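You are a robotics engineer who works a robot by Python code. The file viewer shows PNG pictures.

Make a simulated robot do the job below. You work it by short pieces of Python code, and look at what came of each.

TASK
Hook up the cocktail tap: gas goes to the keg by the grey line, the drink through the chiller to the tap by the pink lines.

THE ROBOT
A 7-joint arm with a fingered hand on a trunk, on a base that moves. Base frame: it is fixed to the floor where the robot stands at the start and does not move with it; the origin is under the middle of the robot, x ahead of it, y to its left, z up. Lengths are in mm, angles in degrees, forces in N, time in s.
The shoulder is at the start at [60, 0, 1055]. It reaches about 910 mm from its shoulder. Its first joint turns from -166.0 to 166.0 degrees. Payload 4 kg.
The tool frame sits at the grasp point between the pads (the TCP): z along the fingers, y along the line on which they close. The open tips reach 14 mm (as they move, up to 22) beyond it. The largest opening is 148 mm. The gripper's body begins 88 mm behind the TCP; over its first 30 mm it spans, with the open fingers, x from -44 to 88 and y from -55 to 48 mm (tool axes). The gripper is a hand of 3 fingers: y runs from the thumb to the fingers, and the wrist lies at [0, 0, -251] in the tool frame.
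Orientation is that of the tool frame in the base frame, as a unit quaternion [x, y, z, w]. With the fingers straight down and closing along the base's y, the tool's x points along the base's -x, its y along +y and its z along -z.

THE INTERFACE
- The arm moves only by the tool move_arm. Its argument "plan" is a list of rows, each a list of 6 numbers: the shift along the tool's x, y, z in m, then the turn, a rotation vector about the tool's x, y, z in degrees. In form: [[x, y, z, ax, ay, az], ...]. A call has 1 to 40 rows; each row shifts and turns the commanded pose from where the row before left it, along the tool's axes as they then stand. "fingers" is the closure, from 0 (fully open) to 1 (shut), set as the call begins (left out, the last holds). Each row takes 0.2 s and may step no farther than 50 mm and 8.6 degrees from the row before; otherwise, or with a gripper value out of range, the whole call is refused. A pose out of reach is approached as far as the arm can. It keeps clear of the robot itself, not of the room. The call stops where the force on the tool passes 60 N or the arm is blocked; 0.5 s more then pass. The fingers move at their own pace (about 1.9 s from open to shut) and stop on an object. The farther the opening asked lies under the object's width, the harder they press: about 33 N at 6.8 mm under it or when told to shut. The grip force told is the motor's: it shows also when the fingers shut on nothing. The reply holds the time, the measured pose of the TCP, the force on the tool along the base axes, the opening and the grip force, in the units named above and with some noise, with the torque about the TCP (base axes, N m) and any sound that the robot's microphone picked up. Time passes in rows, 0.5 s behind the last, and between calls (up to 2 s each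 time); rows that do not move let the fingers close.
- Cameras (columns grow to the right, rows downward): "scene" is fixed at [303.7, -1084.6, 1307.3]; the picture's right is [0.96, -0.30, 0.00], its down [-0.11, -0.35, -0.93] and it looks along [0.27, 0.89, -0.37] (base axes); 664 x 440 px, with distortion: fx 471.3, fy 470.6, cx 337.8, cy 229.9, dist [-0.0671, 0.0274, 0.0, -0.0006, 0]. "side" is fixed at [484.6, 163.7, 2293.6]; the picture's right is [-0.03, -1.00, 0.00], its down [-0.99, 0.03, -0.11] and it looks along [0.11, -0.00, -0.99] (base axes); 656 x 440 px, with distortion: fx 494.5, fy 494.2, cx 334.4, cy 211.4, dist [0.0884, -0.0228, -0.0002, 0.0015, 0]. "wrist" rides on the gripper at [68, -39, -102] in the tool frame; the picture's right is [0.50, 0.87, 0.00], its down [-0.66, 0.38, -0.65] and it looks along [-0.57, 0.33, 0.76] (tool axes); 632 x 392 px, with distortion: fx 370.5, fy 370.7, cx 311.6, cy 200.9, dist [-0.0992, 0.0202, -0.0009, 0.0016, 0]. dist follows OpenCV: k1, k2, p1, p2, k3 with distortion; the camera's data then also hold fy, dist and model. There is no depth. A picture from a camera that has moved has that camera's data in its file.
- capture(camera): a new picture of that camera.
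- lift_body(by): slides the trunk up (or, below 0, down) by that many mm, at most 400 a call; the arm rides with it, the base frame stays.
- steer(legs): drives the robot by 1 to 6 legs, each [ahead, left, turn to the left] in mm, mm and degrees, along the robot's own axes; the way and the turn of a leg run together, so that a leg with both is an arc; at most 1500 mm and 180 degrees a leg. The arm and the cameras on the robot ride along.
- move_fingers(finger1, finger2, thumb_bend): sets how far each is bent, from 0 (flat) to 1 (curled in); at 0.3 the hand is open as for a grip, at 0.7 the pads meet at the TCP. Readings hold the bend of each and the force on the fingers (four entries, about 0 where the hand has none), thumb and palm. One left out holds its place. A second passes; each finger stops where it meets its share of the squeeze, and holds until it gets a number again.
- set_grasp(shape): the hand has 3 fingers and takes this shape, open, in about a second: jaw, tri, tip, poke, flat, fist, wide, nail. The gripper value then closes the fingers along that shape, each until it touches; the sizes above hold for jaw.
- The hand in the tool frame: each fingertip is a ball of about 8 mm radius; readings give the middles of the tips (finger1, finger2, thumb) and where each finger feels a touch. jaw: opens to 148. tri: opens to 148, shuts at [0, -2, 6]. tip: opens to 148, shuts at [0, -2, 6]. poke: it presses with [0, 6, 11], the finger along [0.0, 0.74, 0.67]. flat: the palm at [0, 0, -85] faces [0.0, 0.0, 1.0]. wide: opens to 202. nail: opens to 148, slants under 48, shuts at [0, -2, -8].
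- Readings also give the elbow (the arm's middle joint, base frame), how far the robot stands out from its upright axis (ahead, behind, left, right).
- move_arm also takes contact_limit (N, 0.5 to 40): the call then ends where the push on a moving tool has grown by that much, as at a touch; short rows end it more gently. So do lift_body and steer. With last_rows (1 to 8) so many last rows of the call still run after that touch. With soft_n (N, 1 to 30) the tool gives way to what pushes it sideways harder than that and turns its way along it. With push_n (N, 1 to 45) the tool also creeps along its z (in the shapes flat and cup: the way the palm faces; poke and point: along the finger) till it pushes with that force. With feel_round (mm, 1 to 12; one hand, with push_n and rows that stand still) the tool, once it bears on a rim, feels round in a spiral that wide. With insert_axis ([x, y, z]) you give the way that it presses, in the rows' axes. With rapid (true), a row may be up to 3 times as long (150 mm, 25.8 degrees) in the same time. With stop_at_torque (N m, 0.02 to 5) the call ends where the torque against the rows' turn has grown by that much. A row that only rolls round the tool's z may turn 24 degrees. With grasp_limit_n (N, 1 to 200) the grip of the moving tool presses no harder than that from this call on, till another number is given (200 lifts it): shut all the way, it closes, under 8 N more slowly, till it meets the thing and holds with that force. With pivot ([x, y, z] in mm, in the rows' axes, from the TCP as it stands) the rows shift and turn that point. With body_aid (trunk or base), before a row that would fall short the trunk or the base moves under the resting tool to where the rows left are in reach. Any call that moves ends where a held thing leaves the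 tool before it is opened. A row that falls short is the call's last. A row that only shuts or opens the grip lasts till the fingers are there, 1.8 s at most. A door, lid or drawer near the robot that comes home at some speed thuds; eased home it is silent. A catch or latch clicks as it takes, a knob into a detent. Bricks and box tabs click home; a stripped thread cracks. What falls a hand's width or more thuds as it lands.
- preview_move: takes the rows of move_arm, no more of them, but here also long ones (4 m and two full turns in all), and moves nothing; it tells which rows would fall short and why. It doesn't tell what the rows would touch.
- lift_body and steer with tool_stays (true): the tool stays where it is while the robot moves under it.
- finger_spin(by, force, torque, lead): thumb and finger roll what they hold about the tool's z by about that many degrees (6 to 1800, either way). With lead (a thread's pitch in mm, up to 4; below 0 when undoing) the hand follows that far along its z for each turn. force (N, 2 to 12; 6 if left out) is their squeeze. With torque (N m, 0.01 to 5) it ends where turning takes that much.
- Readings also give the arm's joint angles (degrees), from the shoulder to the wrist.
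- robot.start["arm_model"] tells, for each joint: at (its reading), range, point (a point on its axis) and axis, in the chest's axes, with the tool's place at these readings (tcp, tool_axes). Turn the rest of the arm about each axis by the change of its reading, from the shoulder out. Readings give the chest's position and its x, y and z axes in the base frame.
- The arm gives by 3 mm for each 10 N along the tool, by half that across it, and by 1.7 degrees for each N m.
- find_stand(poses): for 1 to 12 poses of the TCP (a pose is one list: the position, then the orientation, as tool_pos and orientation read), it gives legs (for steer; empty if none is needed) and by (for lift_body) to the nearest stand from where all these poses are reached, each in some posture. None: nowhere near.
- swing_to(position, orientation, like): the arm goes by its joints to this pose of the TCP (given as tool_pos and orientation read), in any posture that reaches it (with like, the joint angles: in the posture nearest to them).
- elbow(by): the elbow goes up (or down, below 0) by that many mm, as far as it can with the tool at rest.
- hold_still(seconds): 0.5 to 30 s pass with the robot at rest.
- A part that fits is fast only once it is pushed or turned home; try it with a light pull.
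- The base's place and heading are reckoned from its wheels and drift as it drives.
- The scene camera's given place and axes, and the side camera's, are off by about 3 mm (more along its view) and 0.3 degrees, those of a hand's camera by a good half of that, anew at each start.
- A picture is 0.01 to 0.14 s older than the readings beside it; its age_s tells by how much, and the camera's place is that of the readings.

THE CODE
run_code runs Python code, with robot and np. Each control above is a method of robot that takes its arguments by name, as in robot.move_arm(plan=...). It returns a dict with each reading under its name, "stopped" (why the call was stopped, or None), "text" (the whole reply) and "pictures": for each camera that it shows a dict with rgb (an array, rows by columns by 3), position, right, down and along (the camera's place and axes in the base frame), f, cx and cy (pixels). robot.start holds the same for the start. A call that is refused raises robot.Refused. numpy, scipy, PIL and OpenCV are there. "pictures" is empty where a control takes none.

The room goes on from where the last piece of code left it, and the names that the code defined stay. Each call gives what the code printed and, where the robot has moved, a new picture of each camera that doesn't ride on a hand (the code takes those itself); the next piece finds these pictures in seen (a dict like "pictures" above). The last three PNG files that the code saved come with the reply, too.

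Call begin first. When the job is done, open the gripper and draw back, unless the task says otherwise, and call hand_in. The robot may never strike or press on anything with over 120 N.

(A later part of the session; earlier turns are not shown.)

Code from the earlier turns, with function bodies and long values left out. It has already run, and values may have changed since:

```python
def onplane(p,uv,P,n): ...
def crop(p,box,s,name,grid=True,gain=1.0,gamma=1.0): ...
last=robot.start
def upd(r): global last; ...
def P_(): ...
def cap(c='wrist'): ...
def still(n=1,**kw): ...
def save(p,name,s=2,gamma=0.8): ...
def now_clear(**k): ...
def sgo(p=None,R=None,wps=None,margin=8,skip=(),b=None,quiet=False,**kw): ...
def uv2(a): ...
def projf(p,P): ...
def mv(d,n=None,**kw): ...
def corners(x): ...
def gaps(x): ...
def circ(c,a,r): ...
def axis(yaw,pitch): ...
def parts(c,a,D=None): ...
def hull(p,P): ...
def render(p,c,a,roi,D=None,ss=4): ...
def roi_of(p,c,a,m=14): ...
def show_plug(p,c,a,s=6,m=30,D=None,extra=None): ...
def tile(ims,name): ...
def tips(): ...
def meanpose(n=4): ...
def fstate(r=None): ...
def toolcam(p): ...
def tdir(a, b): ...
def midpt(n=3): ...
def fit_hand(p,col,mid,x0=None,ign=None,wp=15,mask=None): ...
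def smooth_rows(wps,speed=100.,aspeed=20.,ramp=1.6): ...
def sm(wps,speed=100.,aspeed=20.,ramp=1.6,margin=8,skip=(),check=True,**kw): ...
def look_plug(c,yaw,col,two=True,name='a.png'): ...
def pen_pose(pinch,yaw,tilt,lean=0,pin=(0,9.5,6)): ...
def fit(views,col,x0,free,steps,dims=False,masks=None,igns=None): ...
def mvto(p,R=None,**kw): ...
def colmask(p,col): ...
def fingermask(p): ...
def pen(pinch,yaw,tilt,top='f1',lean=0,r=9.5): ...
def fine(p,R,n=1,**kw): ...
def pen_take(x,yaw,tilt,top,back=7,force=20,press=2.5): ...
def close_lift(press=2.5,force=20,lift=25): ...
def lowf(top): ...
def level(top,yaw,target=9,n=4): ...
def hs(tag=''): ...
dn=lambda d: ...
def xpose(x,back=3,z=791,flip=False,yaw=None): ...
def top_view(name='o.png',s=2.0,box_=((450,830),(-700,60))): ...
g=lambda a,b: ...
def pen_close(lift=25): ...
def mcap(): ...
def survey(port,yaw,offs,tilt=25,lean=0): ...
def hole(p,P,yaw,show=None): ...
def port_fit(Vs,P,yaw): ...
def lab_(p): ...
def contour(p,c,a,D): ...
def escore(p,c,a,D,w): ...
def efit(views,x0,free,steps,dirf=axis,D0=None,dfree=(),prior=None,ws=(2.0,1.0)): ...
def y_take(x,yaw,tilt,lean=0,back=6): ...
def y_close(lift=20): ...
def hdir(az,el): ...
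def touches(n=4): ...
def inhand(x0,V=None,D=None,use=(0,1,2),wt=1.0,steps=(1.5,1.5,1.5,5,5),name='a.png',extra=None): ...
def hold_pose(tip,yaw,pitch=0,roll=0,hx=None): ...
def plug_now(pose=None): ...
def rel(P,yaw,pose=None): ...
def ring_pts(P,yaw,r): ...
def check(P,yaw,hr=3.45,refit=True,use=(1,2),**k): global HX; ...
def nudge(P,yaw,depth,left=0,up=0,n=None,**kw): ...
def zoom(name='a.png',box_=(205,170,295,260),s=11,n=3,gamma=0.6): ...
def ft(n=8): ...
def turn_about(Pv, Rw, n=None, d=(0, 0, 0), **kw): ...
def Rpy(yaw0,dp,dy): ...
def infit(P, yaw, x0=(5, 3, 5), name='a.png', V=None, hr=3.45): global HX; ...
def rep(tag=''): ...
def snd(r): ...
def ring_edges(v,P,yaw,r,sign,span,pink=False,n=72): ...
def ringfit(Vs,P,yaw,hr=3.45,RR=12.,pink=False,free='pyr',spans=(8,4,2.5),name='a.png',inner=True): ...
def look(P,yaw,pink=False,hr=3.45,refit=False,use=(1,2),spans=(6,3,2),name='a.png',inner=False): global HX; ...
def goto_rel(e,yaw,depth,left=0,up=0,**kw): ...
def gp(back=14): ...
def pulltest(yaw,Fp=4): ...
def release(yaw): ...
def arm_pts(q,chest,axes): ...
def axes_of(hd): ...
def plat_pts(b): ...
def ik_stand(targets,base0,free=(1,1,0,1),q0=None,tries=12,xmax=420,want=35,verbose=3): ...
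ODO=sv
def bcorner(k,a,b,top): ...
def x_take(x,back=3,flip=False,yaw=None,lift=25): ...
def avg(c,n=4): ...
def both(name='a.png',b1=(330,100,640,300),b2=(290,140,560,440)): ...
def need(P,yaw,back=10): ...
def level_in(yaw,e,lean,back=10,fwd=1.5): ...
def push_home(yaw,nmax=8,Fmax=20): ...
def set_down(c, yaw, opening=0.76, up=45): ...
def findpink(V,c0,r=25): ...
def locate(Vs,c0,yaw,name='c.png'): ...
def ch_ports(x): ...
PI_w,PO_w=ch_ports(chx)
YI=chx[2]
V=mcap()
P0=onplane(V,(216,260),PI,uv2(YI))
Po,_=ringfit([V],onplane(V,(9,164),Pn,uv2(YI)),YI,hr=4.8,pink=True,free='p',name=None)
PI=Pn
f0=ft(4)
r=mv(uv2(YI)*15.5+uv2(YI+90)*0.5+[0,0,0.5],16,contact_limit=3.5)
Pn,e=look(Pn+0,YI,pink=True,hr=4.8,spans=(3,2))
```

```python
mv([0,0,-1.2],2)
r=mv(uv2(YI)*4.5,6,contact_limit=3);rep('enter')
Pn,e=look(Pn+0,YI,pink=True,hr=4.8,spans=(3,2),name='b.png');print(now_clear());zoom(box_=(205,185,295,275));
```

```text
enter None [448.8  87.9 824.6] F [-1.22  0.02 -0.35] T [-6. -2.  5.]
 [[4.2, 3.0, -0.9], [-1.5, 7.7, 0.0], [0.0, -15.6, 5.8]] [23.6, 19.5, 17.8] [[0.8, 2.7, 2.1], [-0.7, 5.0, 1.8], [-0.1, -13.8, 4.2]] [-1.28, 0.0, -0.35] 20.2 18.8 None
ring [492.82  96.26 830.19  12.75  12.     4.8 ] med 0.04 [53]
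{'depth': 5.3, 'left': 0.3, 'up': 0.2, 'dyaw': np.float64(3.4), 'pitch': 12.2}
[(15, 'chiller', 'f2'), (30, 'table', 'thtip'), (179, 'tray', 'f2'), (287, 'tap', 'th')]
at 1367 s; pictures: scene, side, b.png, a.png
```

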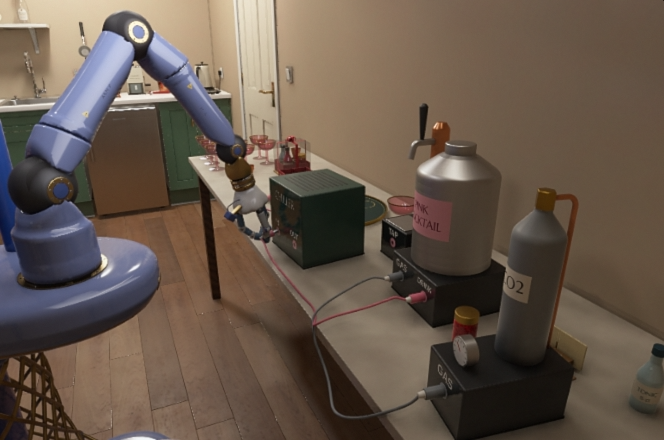

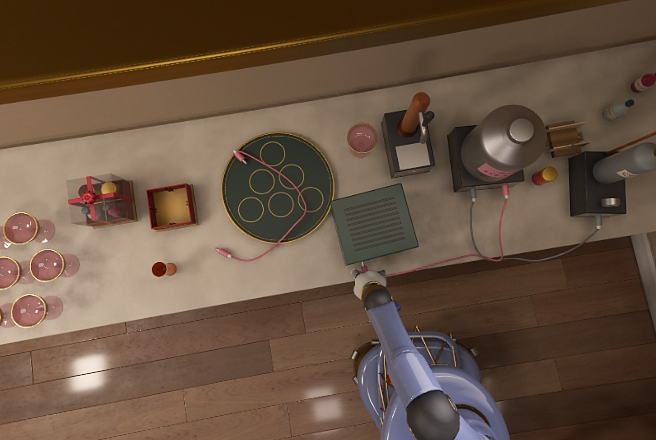

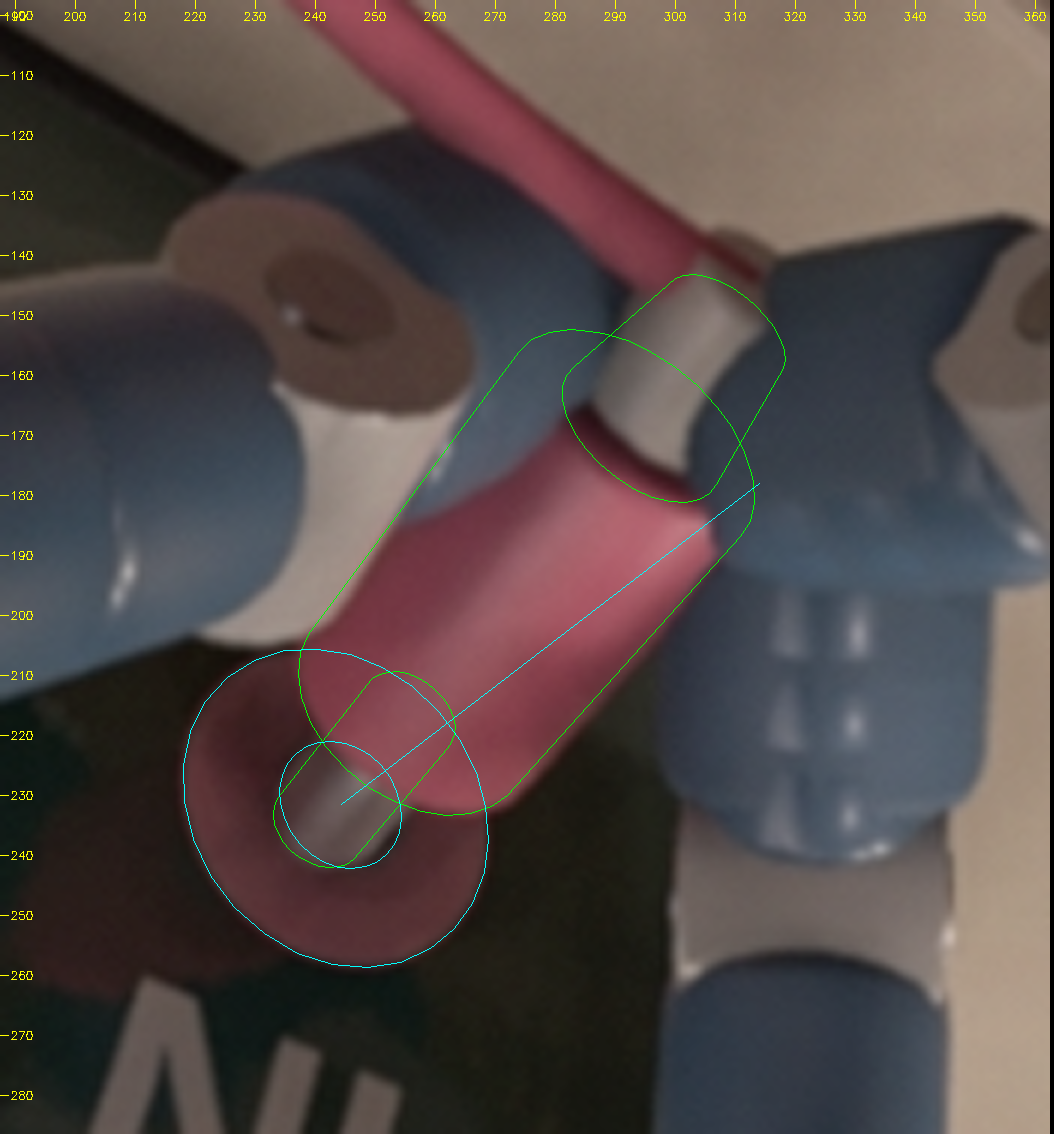

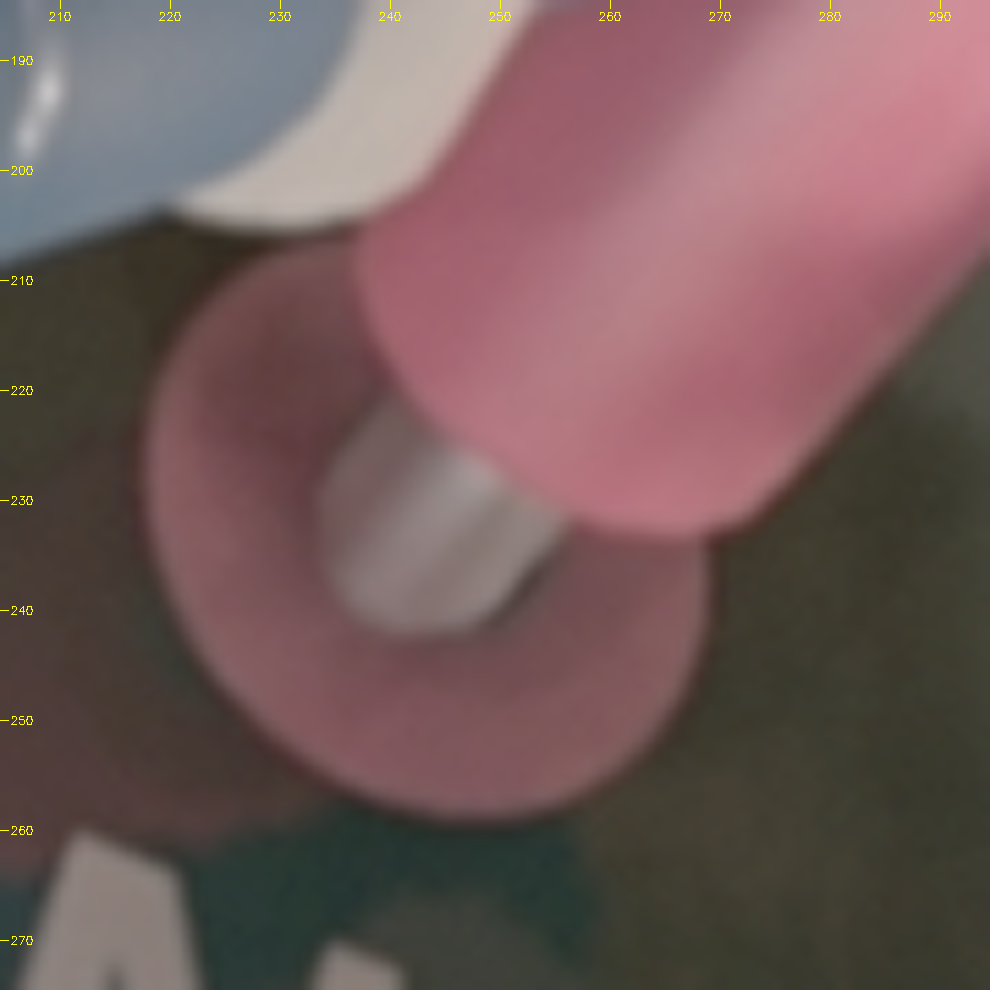

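```python
mv(-uv2(YI)*1.5,1);mv(uv2(YI+90)*0.8+[0,0,-1.8],2)
r=mv(uv2(YI)*7.5,9,contact_limit=3.5);rep('enter')
Pn,e=look(Pn+0,YI,pink=True,hr=4.8,spans=(3,2),name=None);print(now_clear());zoom(box_=(205,185,295,275));
```

```text
enter None [452.5  89.4 822.7] F [-1.08  0.18  0.25] T [-6.  5.  2.]
 [[3.1, 2.5, -1.4], [-1.5, 7.7, 0.0], [0.0, -15.6, 5.8]] [23.8, 19.2, 17.8] [[1.4, 2.7, 1.7], [-0.8, 4.1, 2.4], [0.1, -14.0, 4.1]] [-1.14, 0.1, 0.1] 20.7 18.8 None
ring [494.1   96.18 830.35  12.75  12.     4.8 ] med 0.06 [54]
{'depth': 8.0, 'left': 1.4, 'up': -1.9, 'dyaw': np.float64(3.5), 'pitch': 12.2}
[(12, 'chiller', 'f2'), (28, 'table', 'thtip'), (175, 'tray', 'f2'), (284, 'tap', 'th')]
at 1372 s; pictures: scene, side, a.png
```

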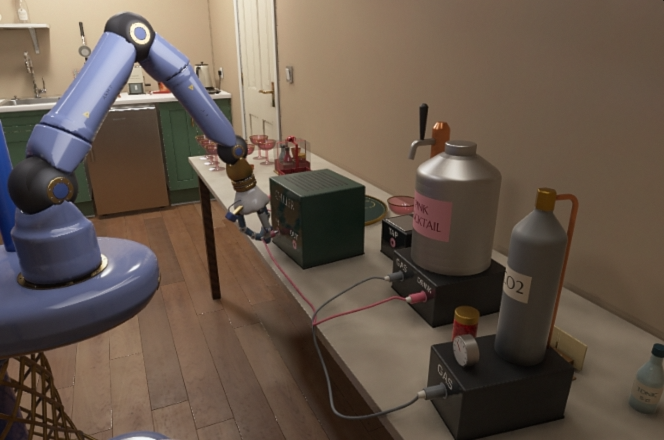

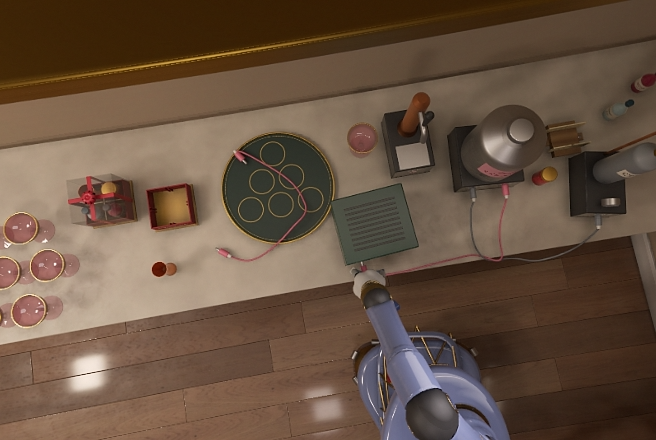

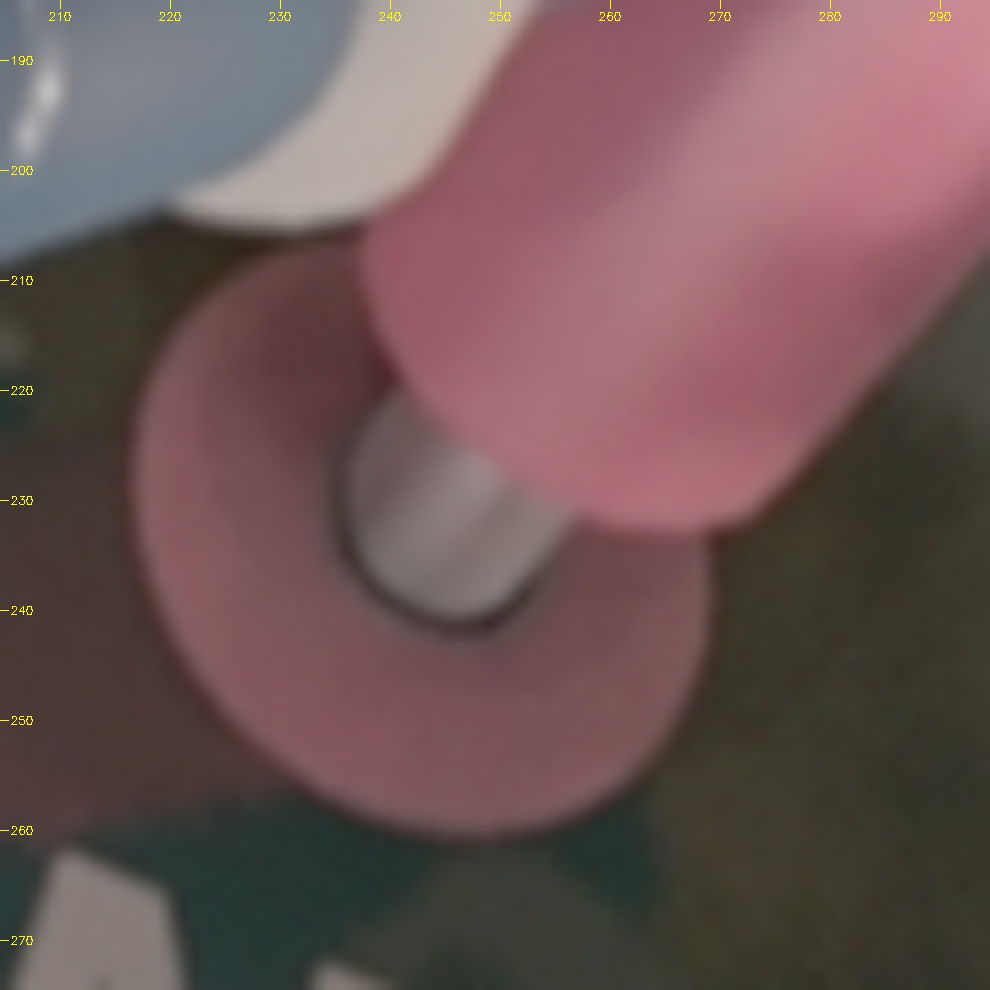

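```python
r=mv(uv2(YI)*2.5,3,contact_limit=4);rep('deeper')
e2=dict(e,depth=5,pitch=13.0,dyaw=2.5)
level_in(YI,e2,3,back=16)
zoom('b.png',box_=(190,100,360,270),s=5)
ok=push_home(YI,nmax=8);print(ok);hs()
zoom(box_=(190,100,360,270),s=5);
```

```text
deeper None [452.7  89.1 823.1] F [-2.72 -0.28 -1.05] T [ 0. 38. 18.]
 [[3.1, 2.5, -1.4], [-1.5, 7.7, 0.0], [0.0, -15.6, 5.8]] [24.9, 18.8, 17.8] [[0.7, 3.0, 1.8], [-0.6, 4.8, 1.9], [0.2, -14.3, 4.8]] [-3.45, -1.06, -0.75] 20.0 18.8 None
level None [452.1  89.3 830.6] F [-3.38 -2.18 -2.35] T [-16. 115. -38.]
 [[3.1, 2.5, -1.4], [-1.5, 7.7, 0.0], [0.0, -15.6, 5.8]] [25.9, 17.0, 18.6] [[2.8, 2.3, 2.7], [-1.1, 4.9, 2.5], [0.4, -13.9, 5.1]] [-3.27, -2.3, -2.51] 19.4 18.7 None
push [453.1  90.3 830.6] [-4.25 -1.55 -2.57] [ -8. 105. -25.] 19.6 [] [(13, 'chiller', 'f2')]
push [456.   91.7 830.5] [-5.6  -0.85 -1.77] [ -3. 120. -75.] 20.0 [] [(9, 'chiller', 'f2')]
push [456.4  91.7 830.2] [-10.2   -1.95  -2.37] [-33. 125. -80.] 20.1 [] [(9, 'chiller', 'f2')]
push [456.9  90.6 830.1] [-16.4   -3.4   -1.97] [ -48.  160. -125.] 24.3 [] [(9, 'chiller', 'f2')]
push [456.7  90.9 830. ] [-18.8   -4.65  -1.47] [ -38.  175. -135.] 24.3 [] [(9, 'chiller', 'f2')]
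push [458.   91.3 830.7] [-24.95  -6.1   -0.82] [ -58.  170. -210.] 24.0 [] [(7, 'chiller', 'f2')]
False
 [[5.4, 4.2, 0.3], [-0.8, 8.9, 0.1], [0.0, -15.6, 5.8]] [38.3, 22.4, 22.3] [[2.4, 3.3, 4.2], [-0.6, 4.4, 3.2], [0.2, -12.6, 5.0]] [-24.89, -5.96, -0.84] 24.0 17.2 None
at 1390 s; pictures: scene, side, b.png, a.png
```

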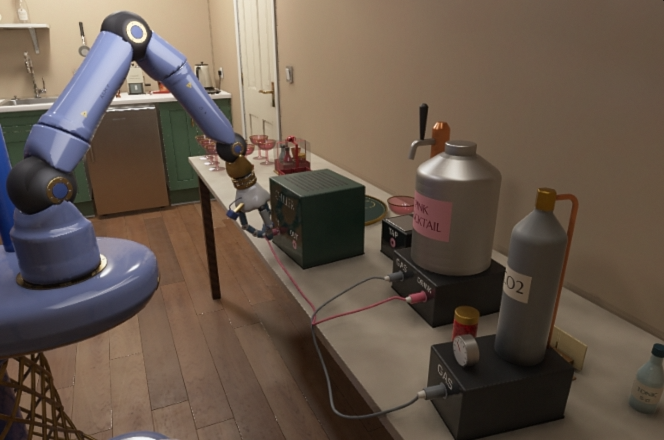

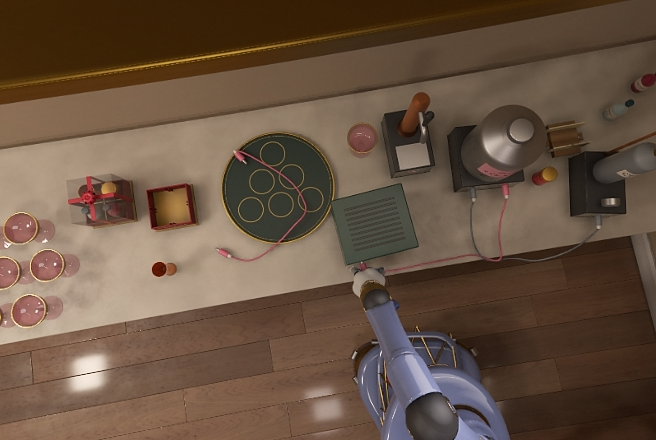

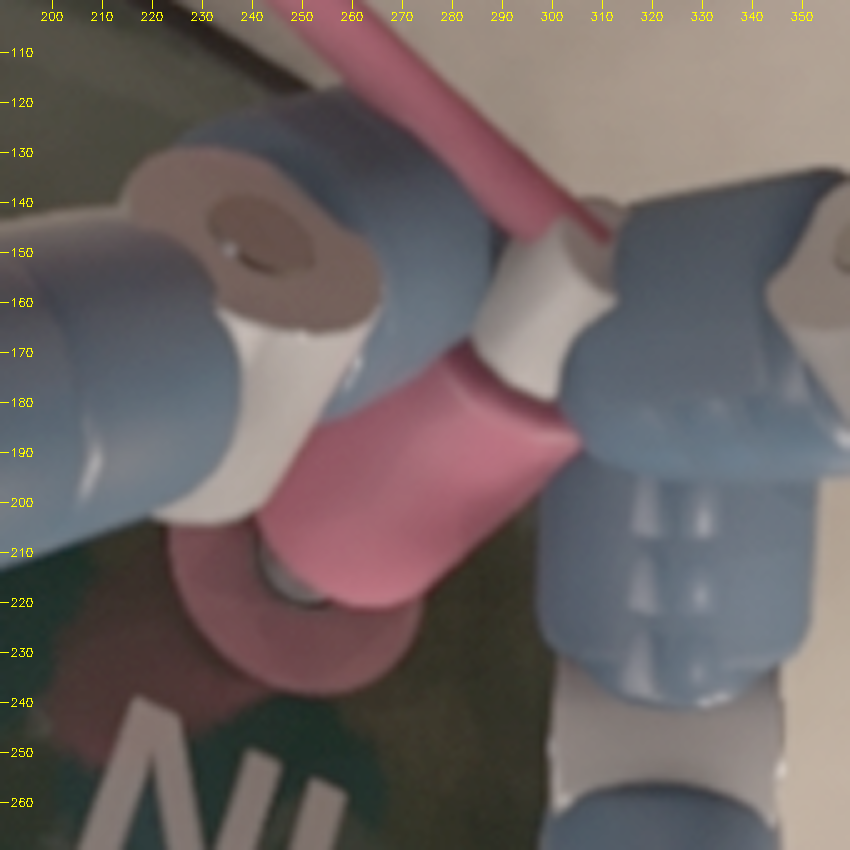

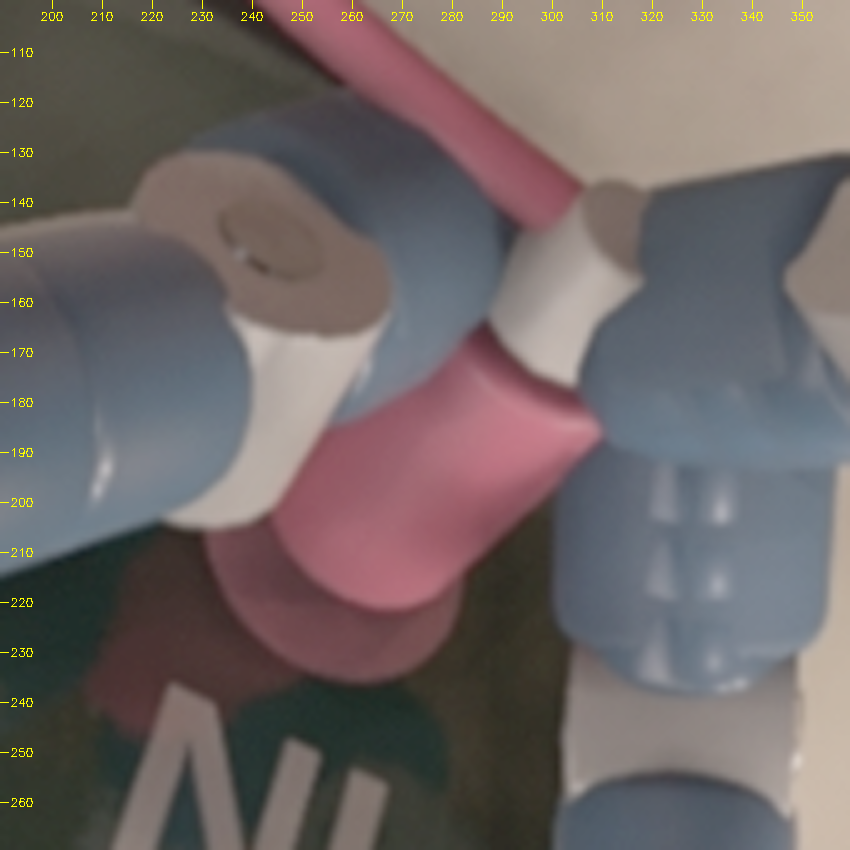

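```python
r=mv(-uv2(YI)*8,4);rep('ease')
V=mcap()
Pn,_=ringfit([V],PI,YI,hr=4.8,pink=True,free='p',name=None,spans=(4,3,2),inner=False)
y=infit(Pn,YI,(8,3,4),V=V,hr=4.8);print(Pn,now_clear())
```

```text
ease None [456.9  91.3 830.3] F [-8.62 -0.28 -1.35] T [  14.  102. -122.]
 [[4.5, 4.7, 0.8], [-0.8, 8.9, 0.1], [0.0, -15.6, 5.8]] [32.3, 22.6, 21.5] [[2.0, 3.6, 3.1], [-0.4, 5.8, 2.5], [0.3, -12.9, 5.2]] [-8.38, -0.67, -1.29] 24.1 16.9 None
ring [491.02  96.04 830.28  12.75  12.     4.8 ] med 0.06 [41]
depth,dyaw,pitch,off [12.23  3.72  4.88  0.64 -0.35  0.01] score 87.7 HX [-14.46  -5.34   6.76 183.53  12.76]
[491.02  96.04 830.28] [(9, 'chiller', 'f2'), (36, 'table', 'thtip'), (176, 'tray', 'f2'), (281, 'tap', 'th')]
at 1393 s; pictures: scene, side, a.png
```

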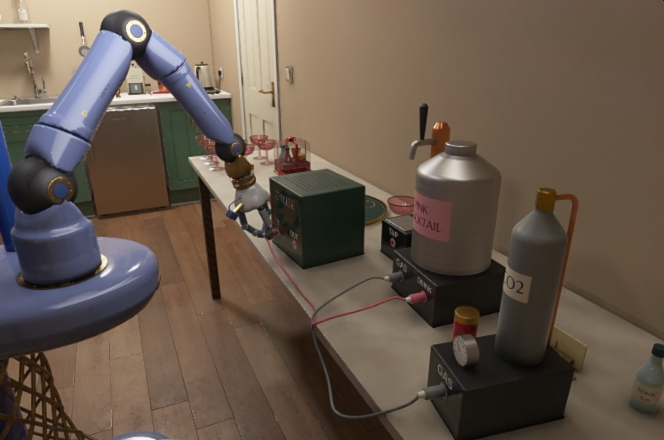

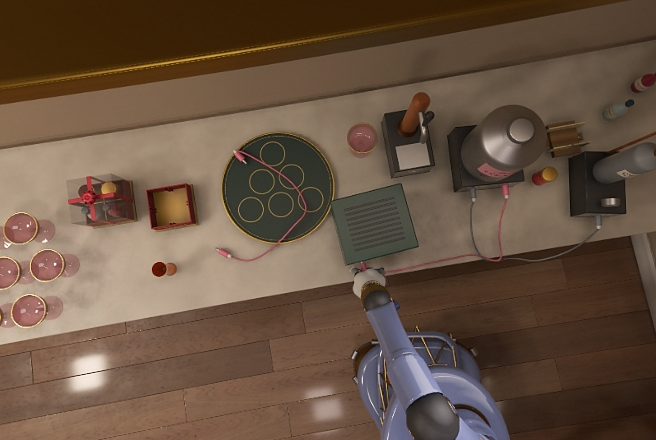

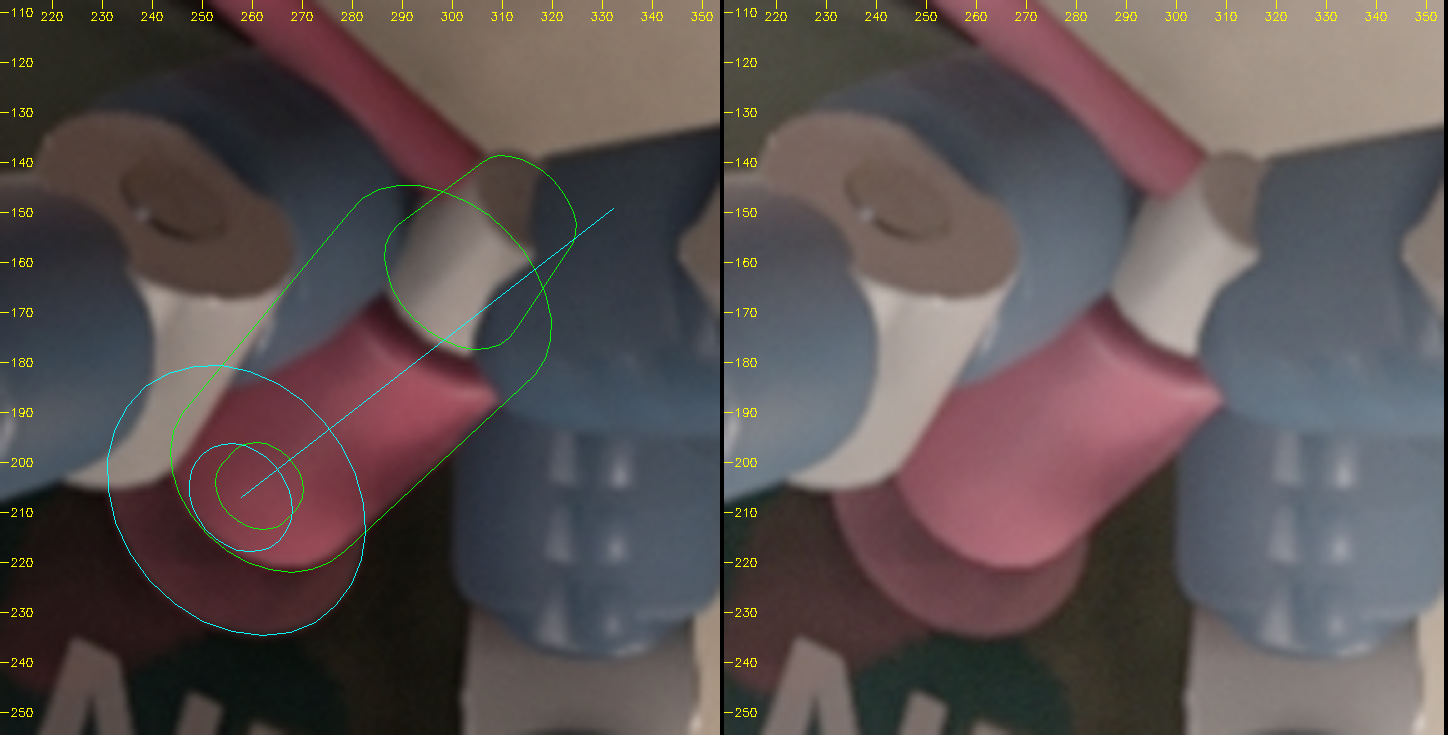

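```python
r=mv(uv2(YI+90)*1.5+[0,0,4.5],6);rep('raise')
ok=push_home(YI,nmax=6,Fmax=19);print(ok);hs()
zoom(box_=(190,100,360,270),s=5);
```

```text
raise None [456.4  90.7 834.2] F [-9.52 -3.58 -5.65] T [   4.  202. -152.]
 [[4.5, 4.7, 0.8], [-0.8, 8.9, 0.1], [0.0, -15.6, 5.8]] [34.2, 20.6, 22.3] [[1.8, 3.2, 4.1], [-0.1, 5.8, 2.9], [-0.4, -13.0, 5.4]] [-9.86, -4.13, -5.53] 24.2 17.0 None
push [456.5  90.8 834.5] [-11.9   -3.35  -6.17] [  12.  205. -175.] 24.0 [] [(9, 'chiller', 'f2')]
False
 [[4.5, 4.7, 0.8], [-0.8, 8.9, 0.1], [0.0, -15.6, 5.8]] [35.6, 20.6, 22.3] [[1.1, 3.3, 4.2], [0.1, 6.5, 3.2], [0.1, -13.0, 5.5]] [-12.1, -3.74, -5.59] 24.0 17.0 None
at 1397 s; pictures: scene, side, a.png
```

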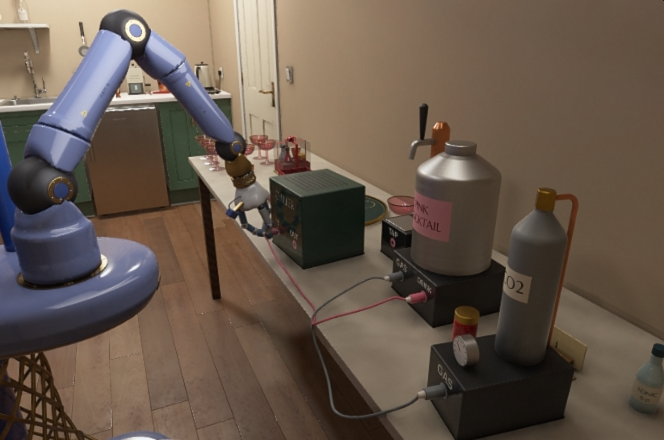

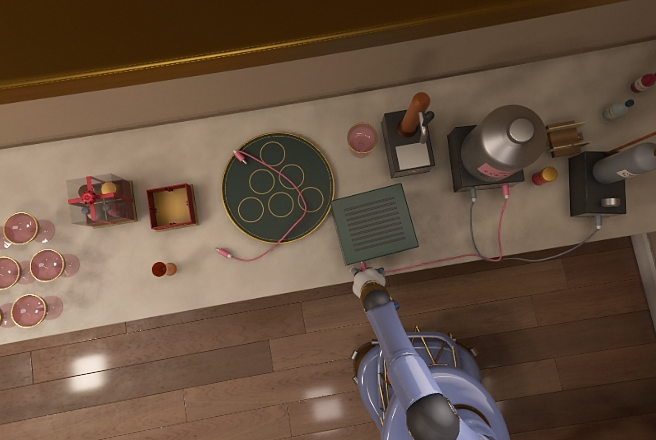

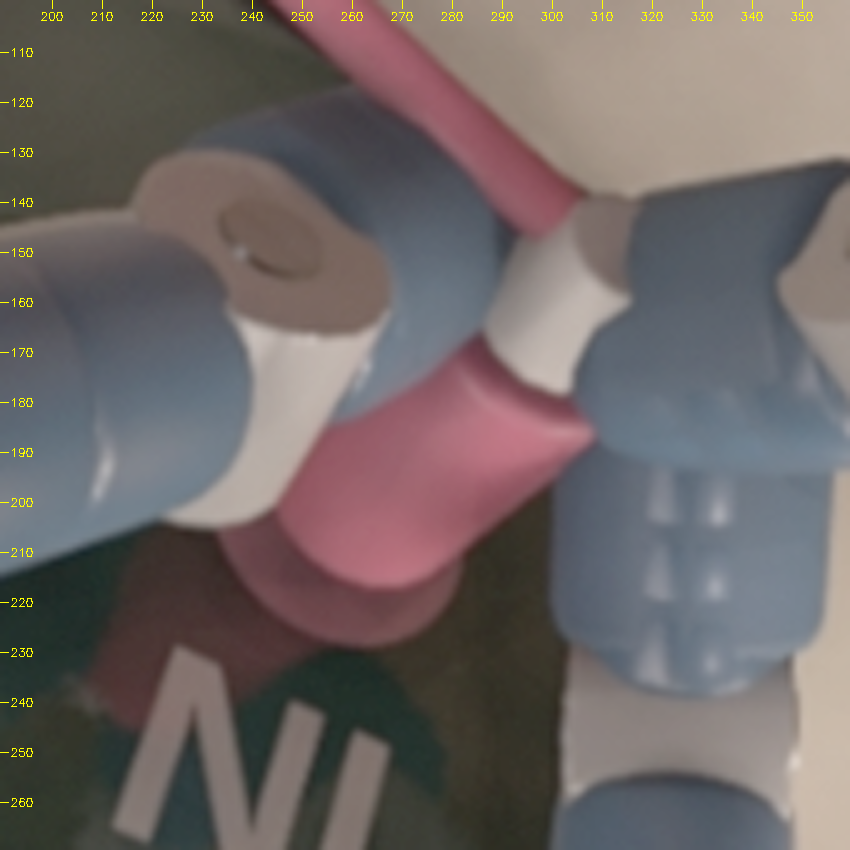

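```python
r=mv(uv2(YI+90)*-0.3+[0,0,-1.6],3);rep('unload')
V=mcap();Pn,_=ringfit([V],PI,YI,hr=4.8,pink=True,free='p',name=None,spans=(4,3,2),inner=False)
y=infit(Pn,YI,(10,3,0),V=V,hr=4.8,name='b.png')
ok=push_home(YI,nmax=6,Fmax=21);print(ok);hs()
zoom(box_=(190,100,360,270),s=5);
```

```text
unload None [457.7  91.5 832.5] F [-12.82  -4.38  -3.22] T [ -56.  108. -165.]
 [[4.5, 4.7, 0.8], [-0.8, 8.9, 0.1], [0.0, -15.6, 5.8]] [34.5, 20.7, 22.1] [[2.1, 2.5, 4.1], [0.1, 5.4, 3.3], [0.2, -12.7, 4.8]] [-12.82, -3.76, -3.52] 23.6 17.0 None
ring [494.26  97.34 829.17  12.75  12.     4.8 ] med 0.04 [43]
depth,dyaw,pitch,off [11.62  3.17  2.99  0.36  0.18 -0.05] score 89.1 HX [-15.69  -5.11   9.35 184.04  14.4 ]
push [458.2  91.8 833.8] [-17.4   -4.65  -4.72] [ -53.  190. -180.] 24.4 [] [(7, 'chiller', 'f2')]
push [459.6  92.2 832.4] [-20.65  -3.9   -4.37] [ -33.  215. -175.] 24.3 [] [(5, 'chiller', 'f2')]
False
 [[5.3, 3.1, -0.5], [-0.8, 8.9, 0.1], [0.0, -15.6, 5.8]] [39.1, 21.2, 21.8] [[2.4, 3.5, 5.0], [0.3, 5.5, 3.0], [0.7, -13.2, 5.1]] [-21.62, -4.04, -4.23] 24.3 17.0 None
at 1405 s; pictures: scene, side, b.png, a.png
```

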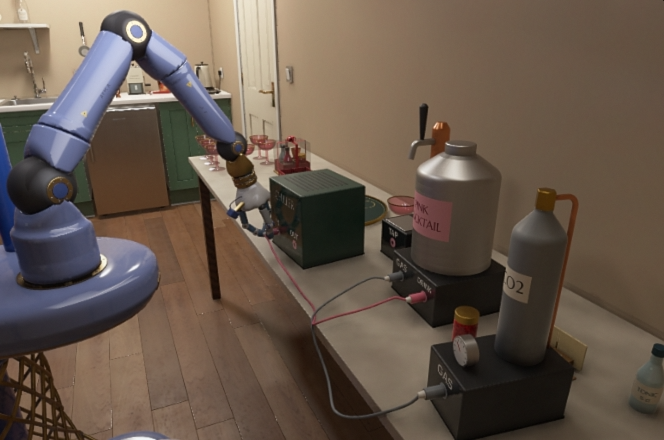

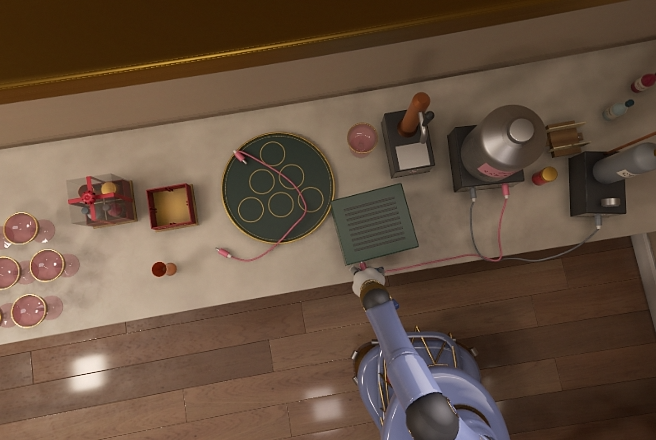

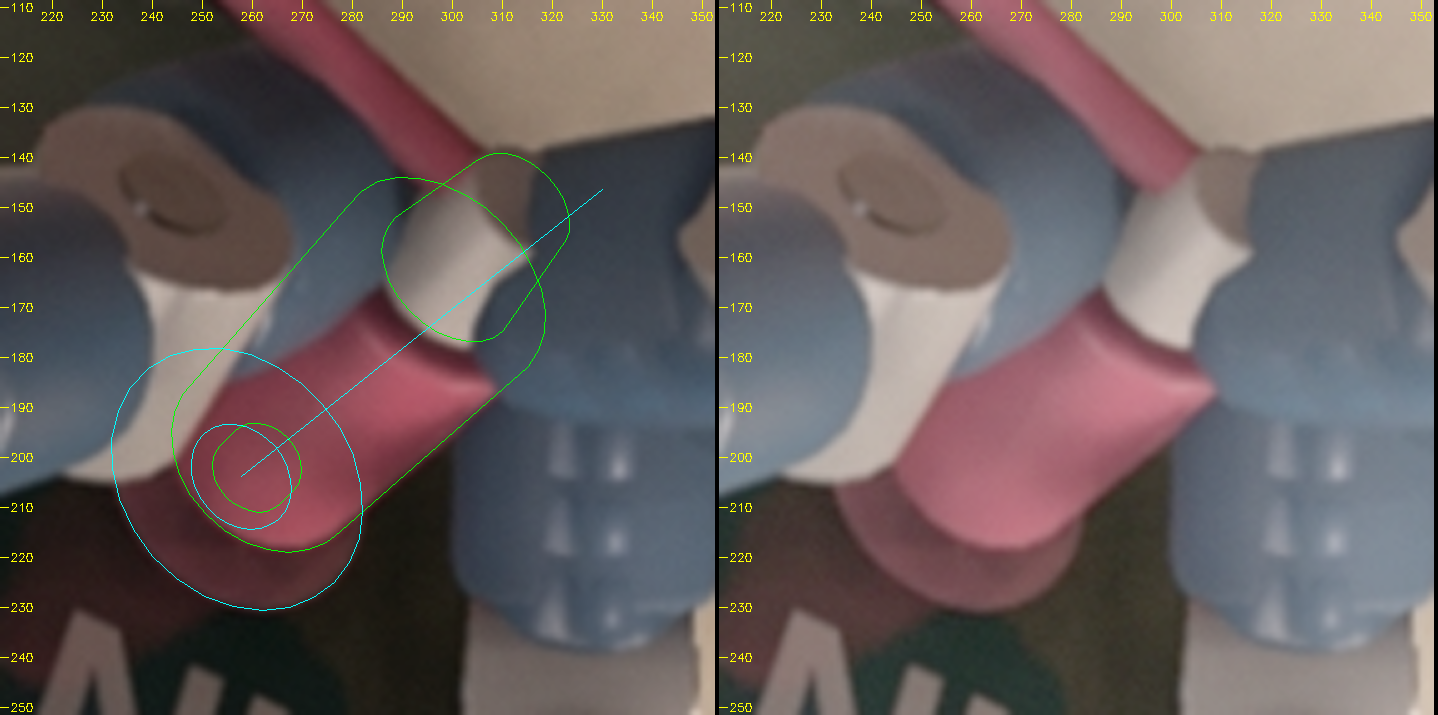

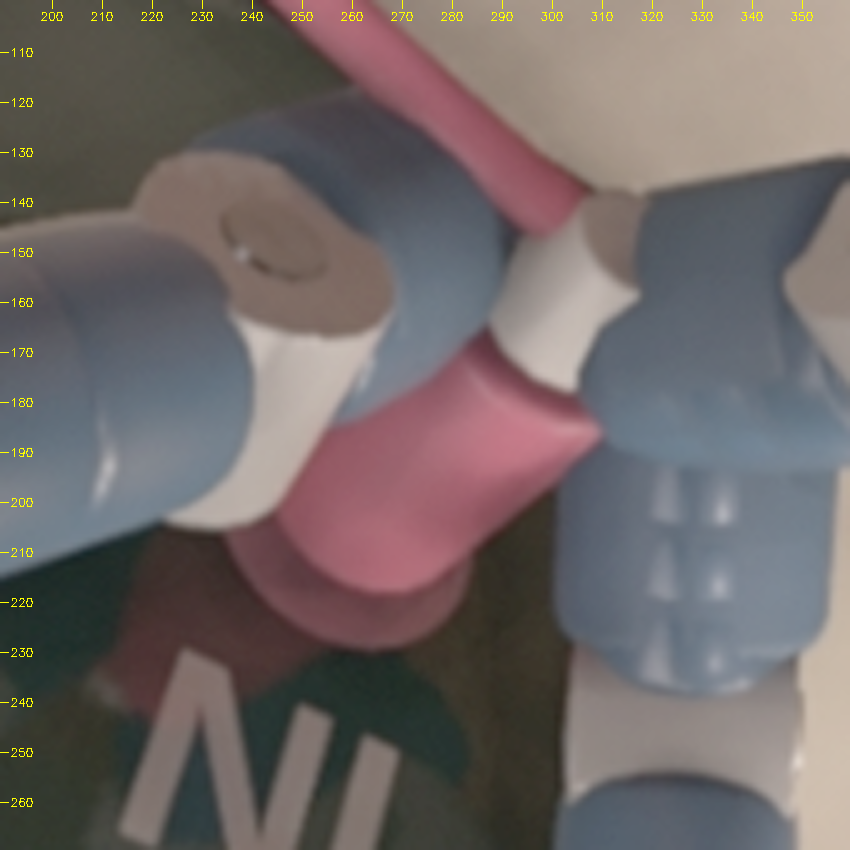

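```python
def moment(P):
    f1=ft(4);F=f1[0]-f0[0];T=1000*(f1[1]-f0[1]);pm,_=meanpose(2);M=T-np.cross(P-pm,F)
    a,l=uv2(YI_),uv2(YI_+90);print('F along,left,up',np.array([F@a,F@l,F[2]]),'M at hole (roll,about left,yaw)',np.array([M@a,M@l,M[2]]),'tcp',pm);return F,M
YI_=YI;PH=np.array([492.8,96.4,829.9])
mv(-uv2(YI)*5,3);moment(PH)
still(3,fingers=1.0,grasp_limit_n=14)
r=turn_about(PH+uv2(YI)*4,Rpy(YI,0,-4),n=5);moment(PH)
r=turn_about(gp(15),Rpy(YI,3,0),n=4);moment(PH);hs()
zoom(box_=(190,100,360,270),s=5);print(now_clear())
```

```text
F along,left,up [-12.26   0.8   -4.3 ] M at hole (roll,about left,yaw) [  -3.28  -26.74 -140.5 ] tcp [459.3  92.1 832.6]
F along,left,up [-10.48  -1.47  -2.04] M at hole (roll,about left,yaw) [ 3.78 -6.27 11.49] tcp [459.1  95.2 834.6]
F along,left,up [-9.54 -0.27 -2.97] M at hole (roll,about left,yaw) [  3.59 -17.46  -8.53] tcp [458.9  94.9 834.5]
 [[4.9, 4.3, 1.4], [-2.2, 9.2, 0.9], [0.4, -15.4, 5.8]] [20.5, 0.1, 14.7] [[4.1, 2.4, 4.2], None, [0.4, -14.2, 5.9]] [-10.01, -3.15, -2.06] 14.2 14.3 None
[(6, 'chiller', 'f2'), (40, 'table', 'thtip'), (175, 'tray', 'f2'), (286, 'tap', 'th')]
at 1416 s; pictures: scene, side, a.png
```

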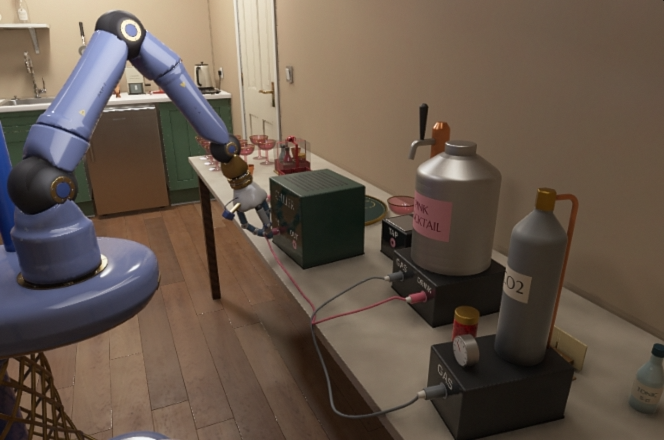

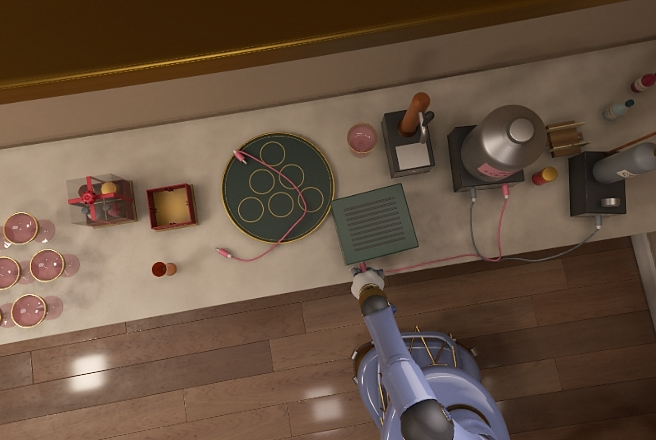

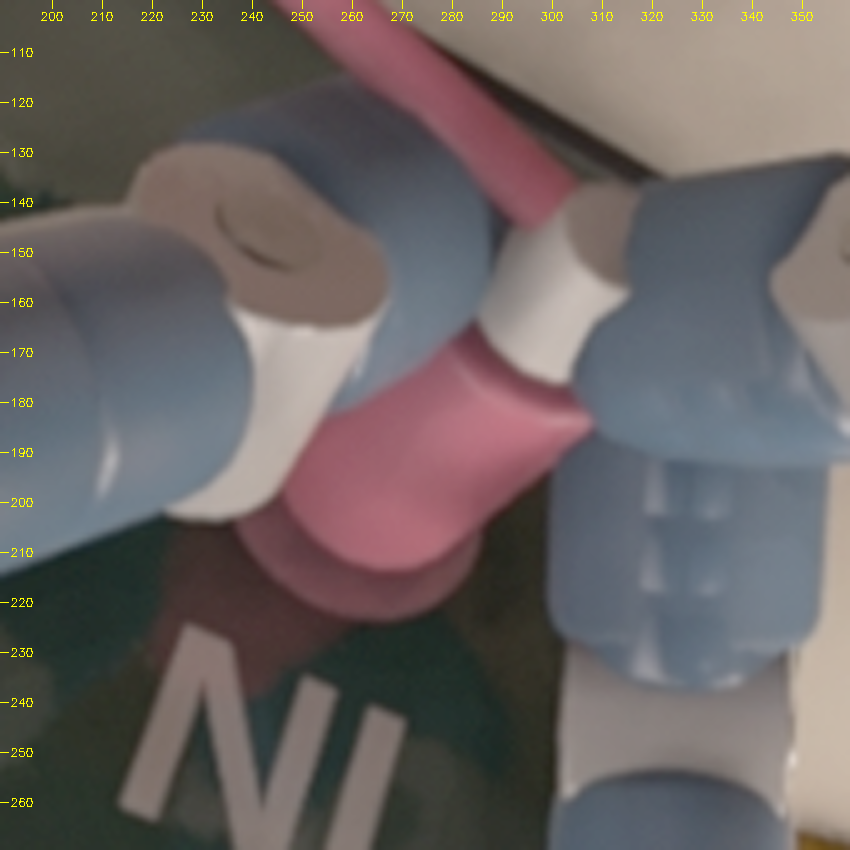

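```python
ok=push_home(YI,nmax=6,Fmax=20);print(ok);hs();moment(PH)
zoom(box_=(190,100,360,270),s=5);
```

```text
push [459.3  95.2 834.2] [-14.5   -3.95  -2.42] [-18. 160. -85.] 13.6 [] [(6, 'chiller', 'f2')]
push [462.2  95.7 833. ] [-10.8   -3.5   -2.42] [  -8.  120. -110.] 24.1 ['heard: snap'] [(3, 'chiller', 'f2')]
True
 [[5.2, 2.9, 1.2], [-1.2, 9.4, 0.7], [-0.2, -14.6, 5.8]] [32.6, 18.3, 23.4] [[1.7, 3.3, 5.4], [0.0, 5.7, 4.1], [-0.7, -14.5, 5.8]] [-11.63, -3.96, -3.21] 24.1 14.0 None
F along,left,up [-11.61  -1.47  -2.32] M at hole (roll,about left,yaw) [-1.23 44.27 27.7 ] tcp [462.2  95.7 833. ]
at 1422 s; pictures: scene, side, a.png
```

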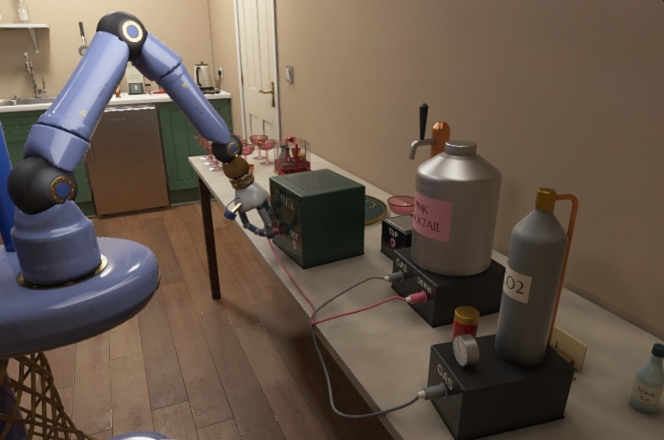

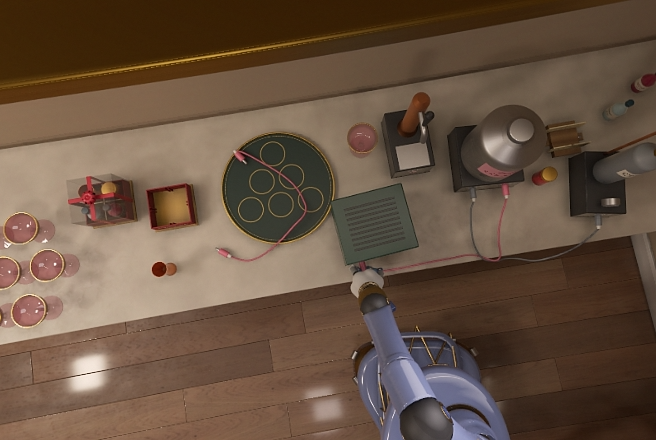

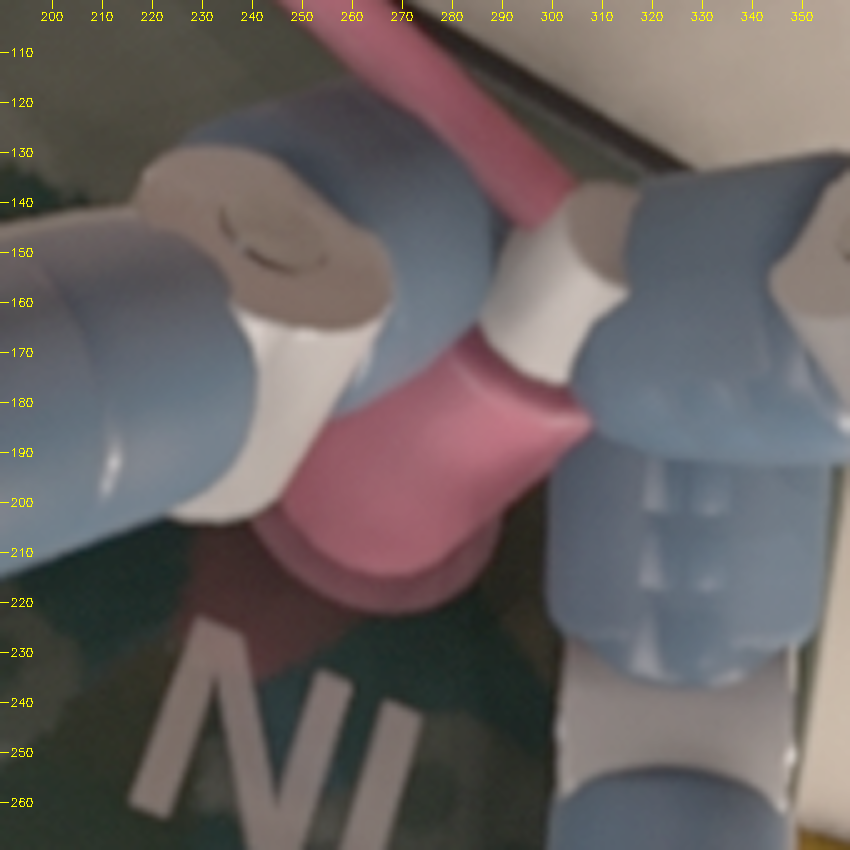

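```python
ok=pulltest(YI,3.5);print(ok)
if ok:
    release(YI);z0=zoom(None,(190,80,400,260),4)
    r=mv(-uv2(YI)*3+uv2(YI+90)*4+[0,0,16],5,contact_limit=3);print(r['stopped'],r['force'])
    r=mv(-uv2(YI)*15+uv2(YI+90)*10+[0,0,60],10,contact_limit=3);print(r['stopped'],r['force'])
    V=cap();tile([z0,crop(V,(0,0,632,392),1.8,None,gamma=0.8)],'a.png');both('b.png',(300,130,610,330),(200,140,470,440))
```

```text
home [] [-15.1, -4.3, -3.8]
   [462.4  95.9 833.4] [-12.55  -3.8   -3.82] []
   [462.3  95.7 833.4] [-9.7  -2.1  -4.27] []
   [462.1  95.7 833.3] [-7.   -1.35 -2.42] []
   [461.7  95.7 833.3] [-2.85 -0.35 -2.62] []
   [461.1  94.7 832.7] [ 1.   -0.9  -4.92] []
   [460.7  94.6 832.6] [ 4.7   0.15 -2.62] []
True
back None [454.9  94.4 834.1] F [-0.12  0.68  0.11] T [ 7. -2. 18.]
 [[15.8, 8.9, 5.7], [-15.8, 9.0, 5.5], [0.1, -19.3, 5.5]] [0.1, 1.2, 0.1] [None, [-15.2, 2.9, 7.7], None] [0.0, 0.32, -0.1] 0.2 21.0 None
back None [447.4  92.6 833.5] F [-0.05  0.45  0.51] T [-10.  15.   5.]
 [[20.3, 12.2, 6.3], [-20.7, 11.8, 6.4], [0.3, -23.7, 6.1]] [0.0, 0.0, 0.0] None [-0.26, -0.32, -0.16] 0.1 30.8 None
None [0.4, -0.4, -0.8]
None [1.0, -0.3, -0.3]
at 1441 s; pictures: scene, side, a.png, b.png
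```

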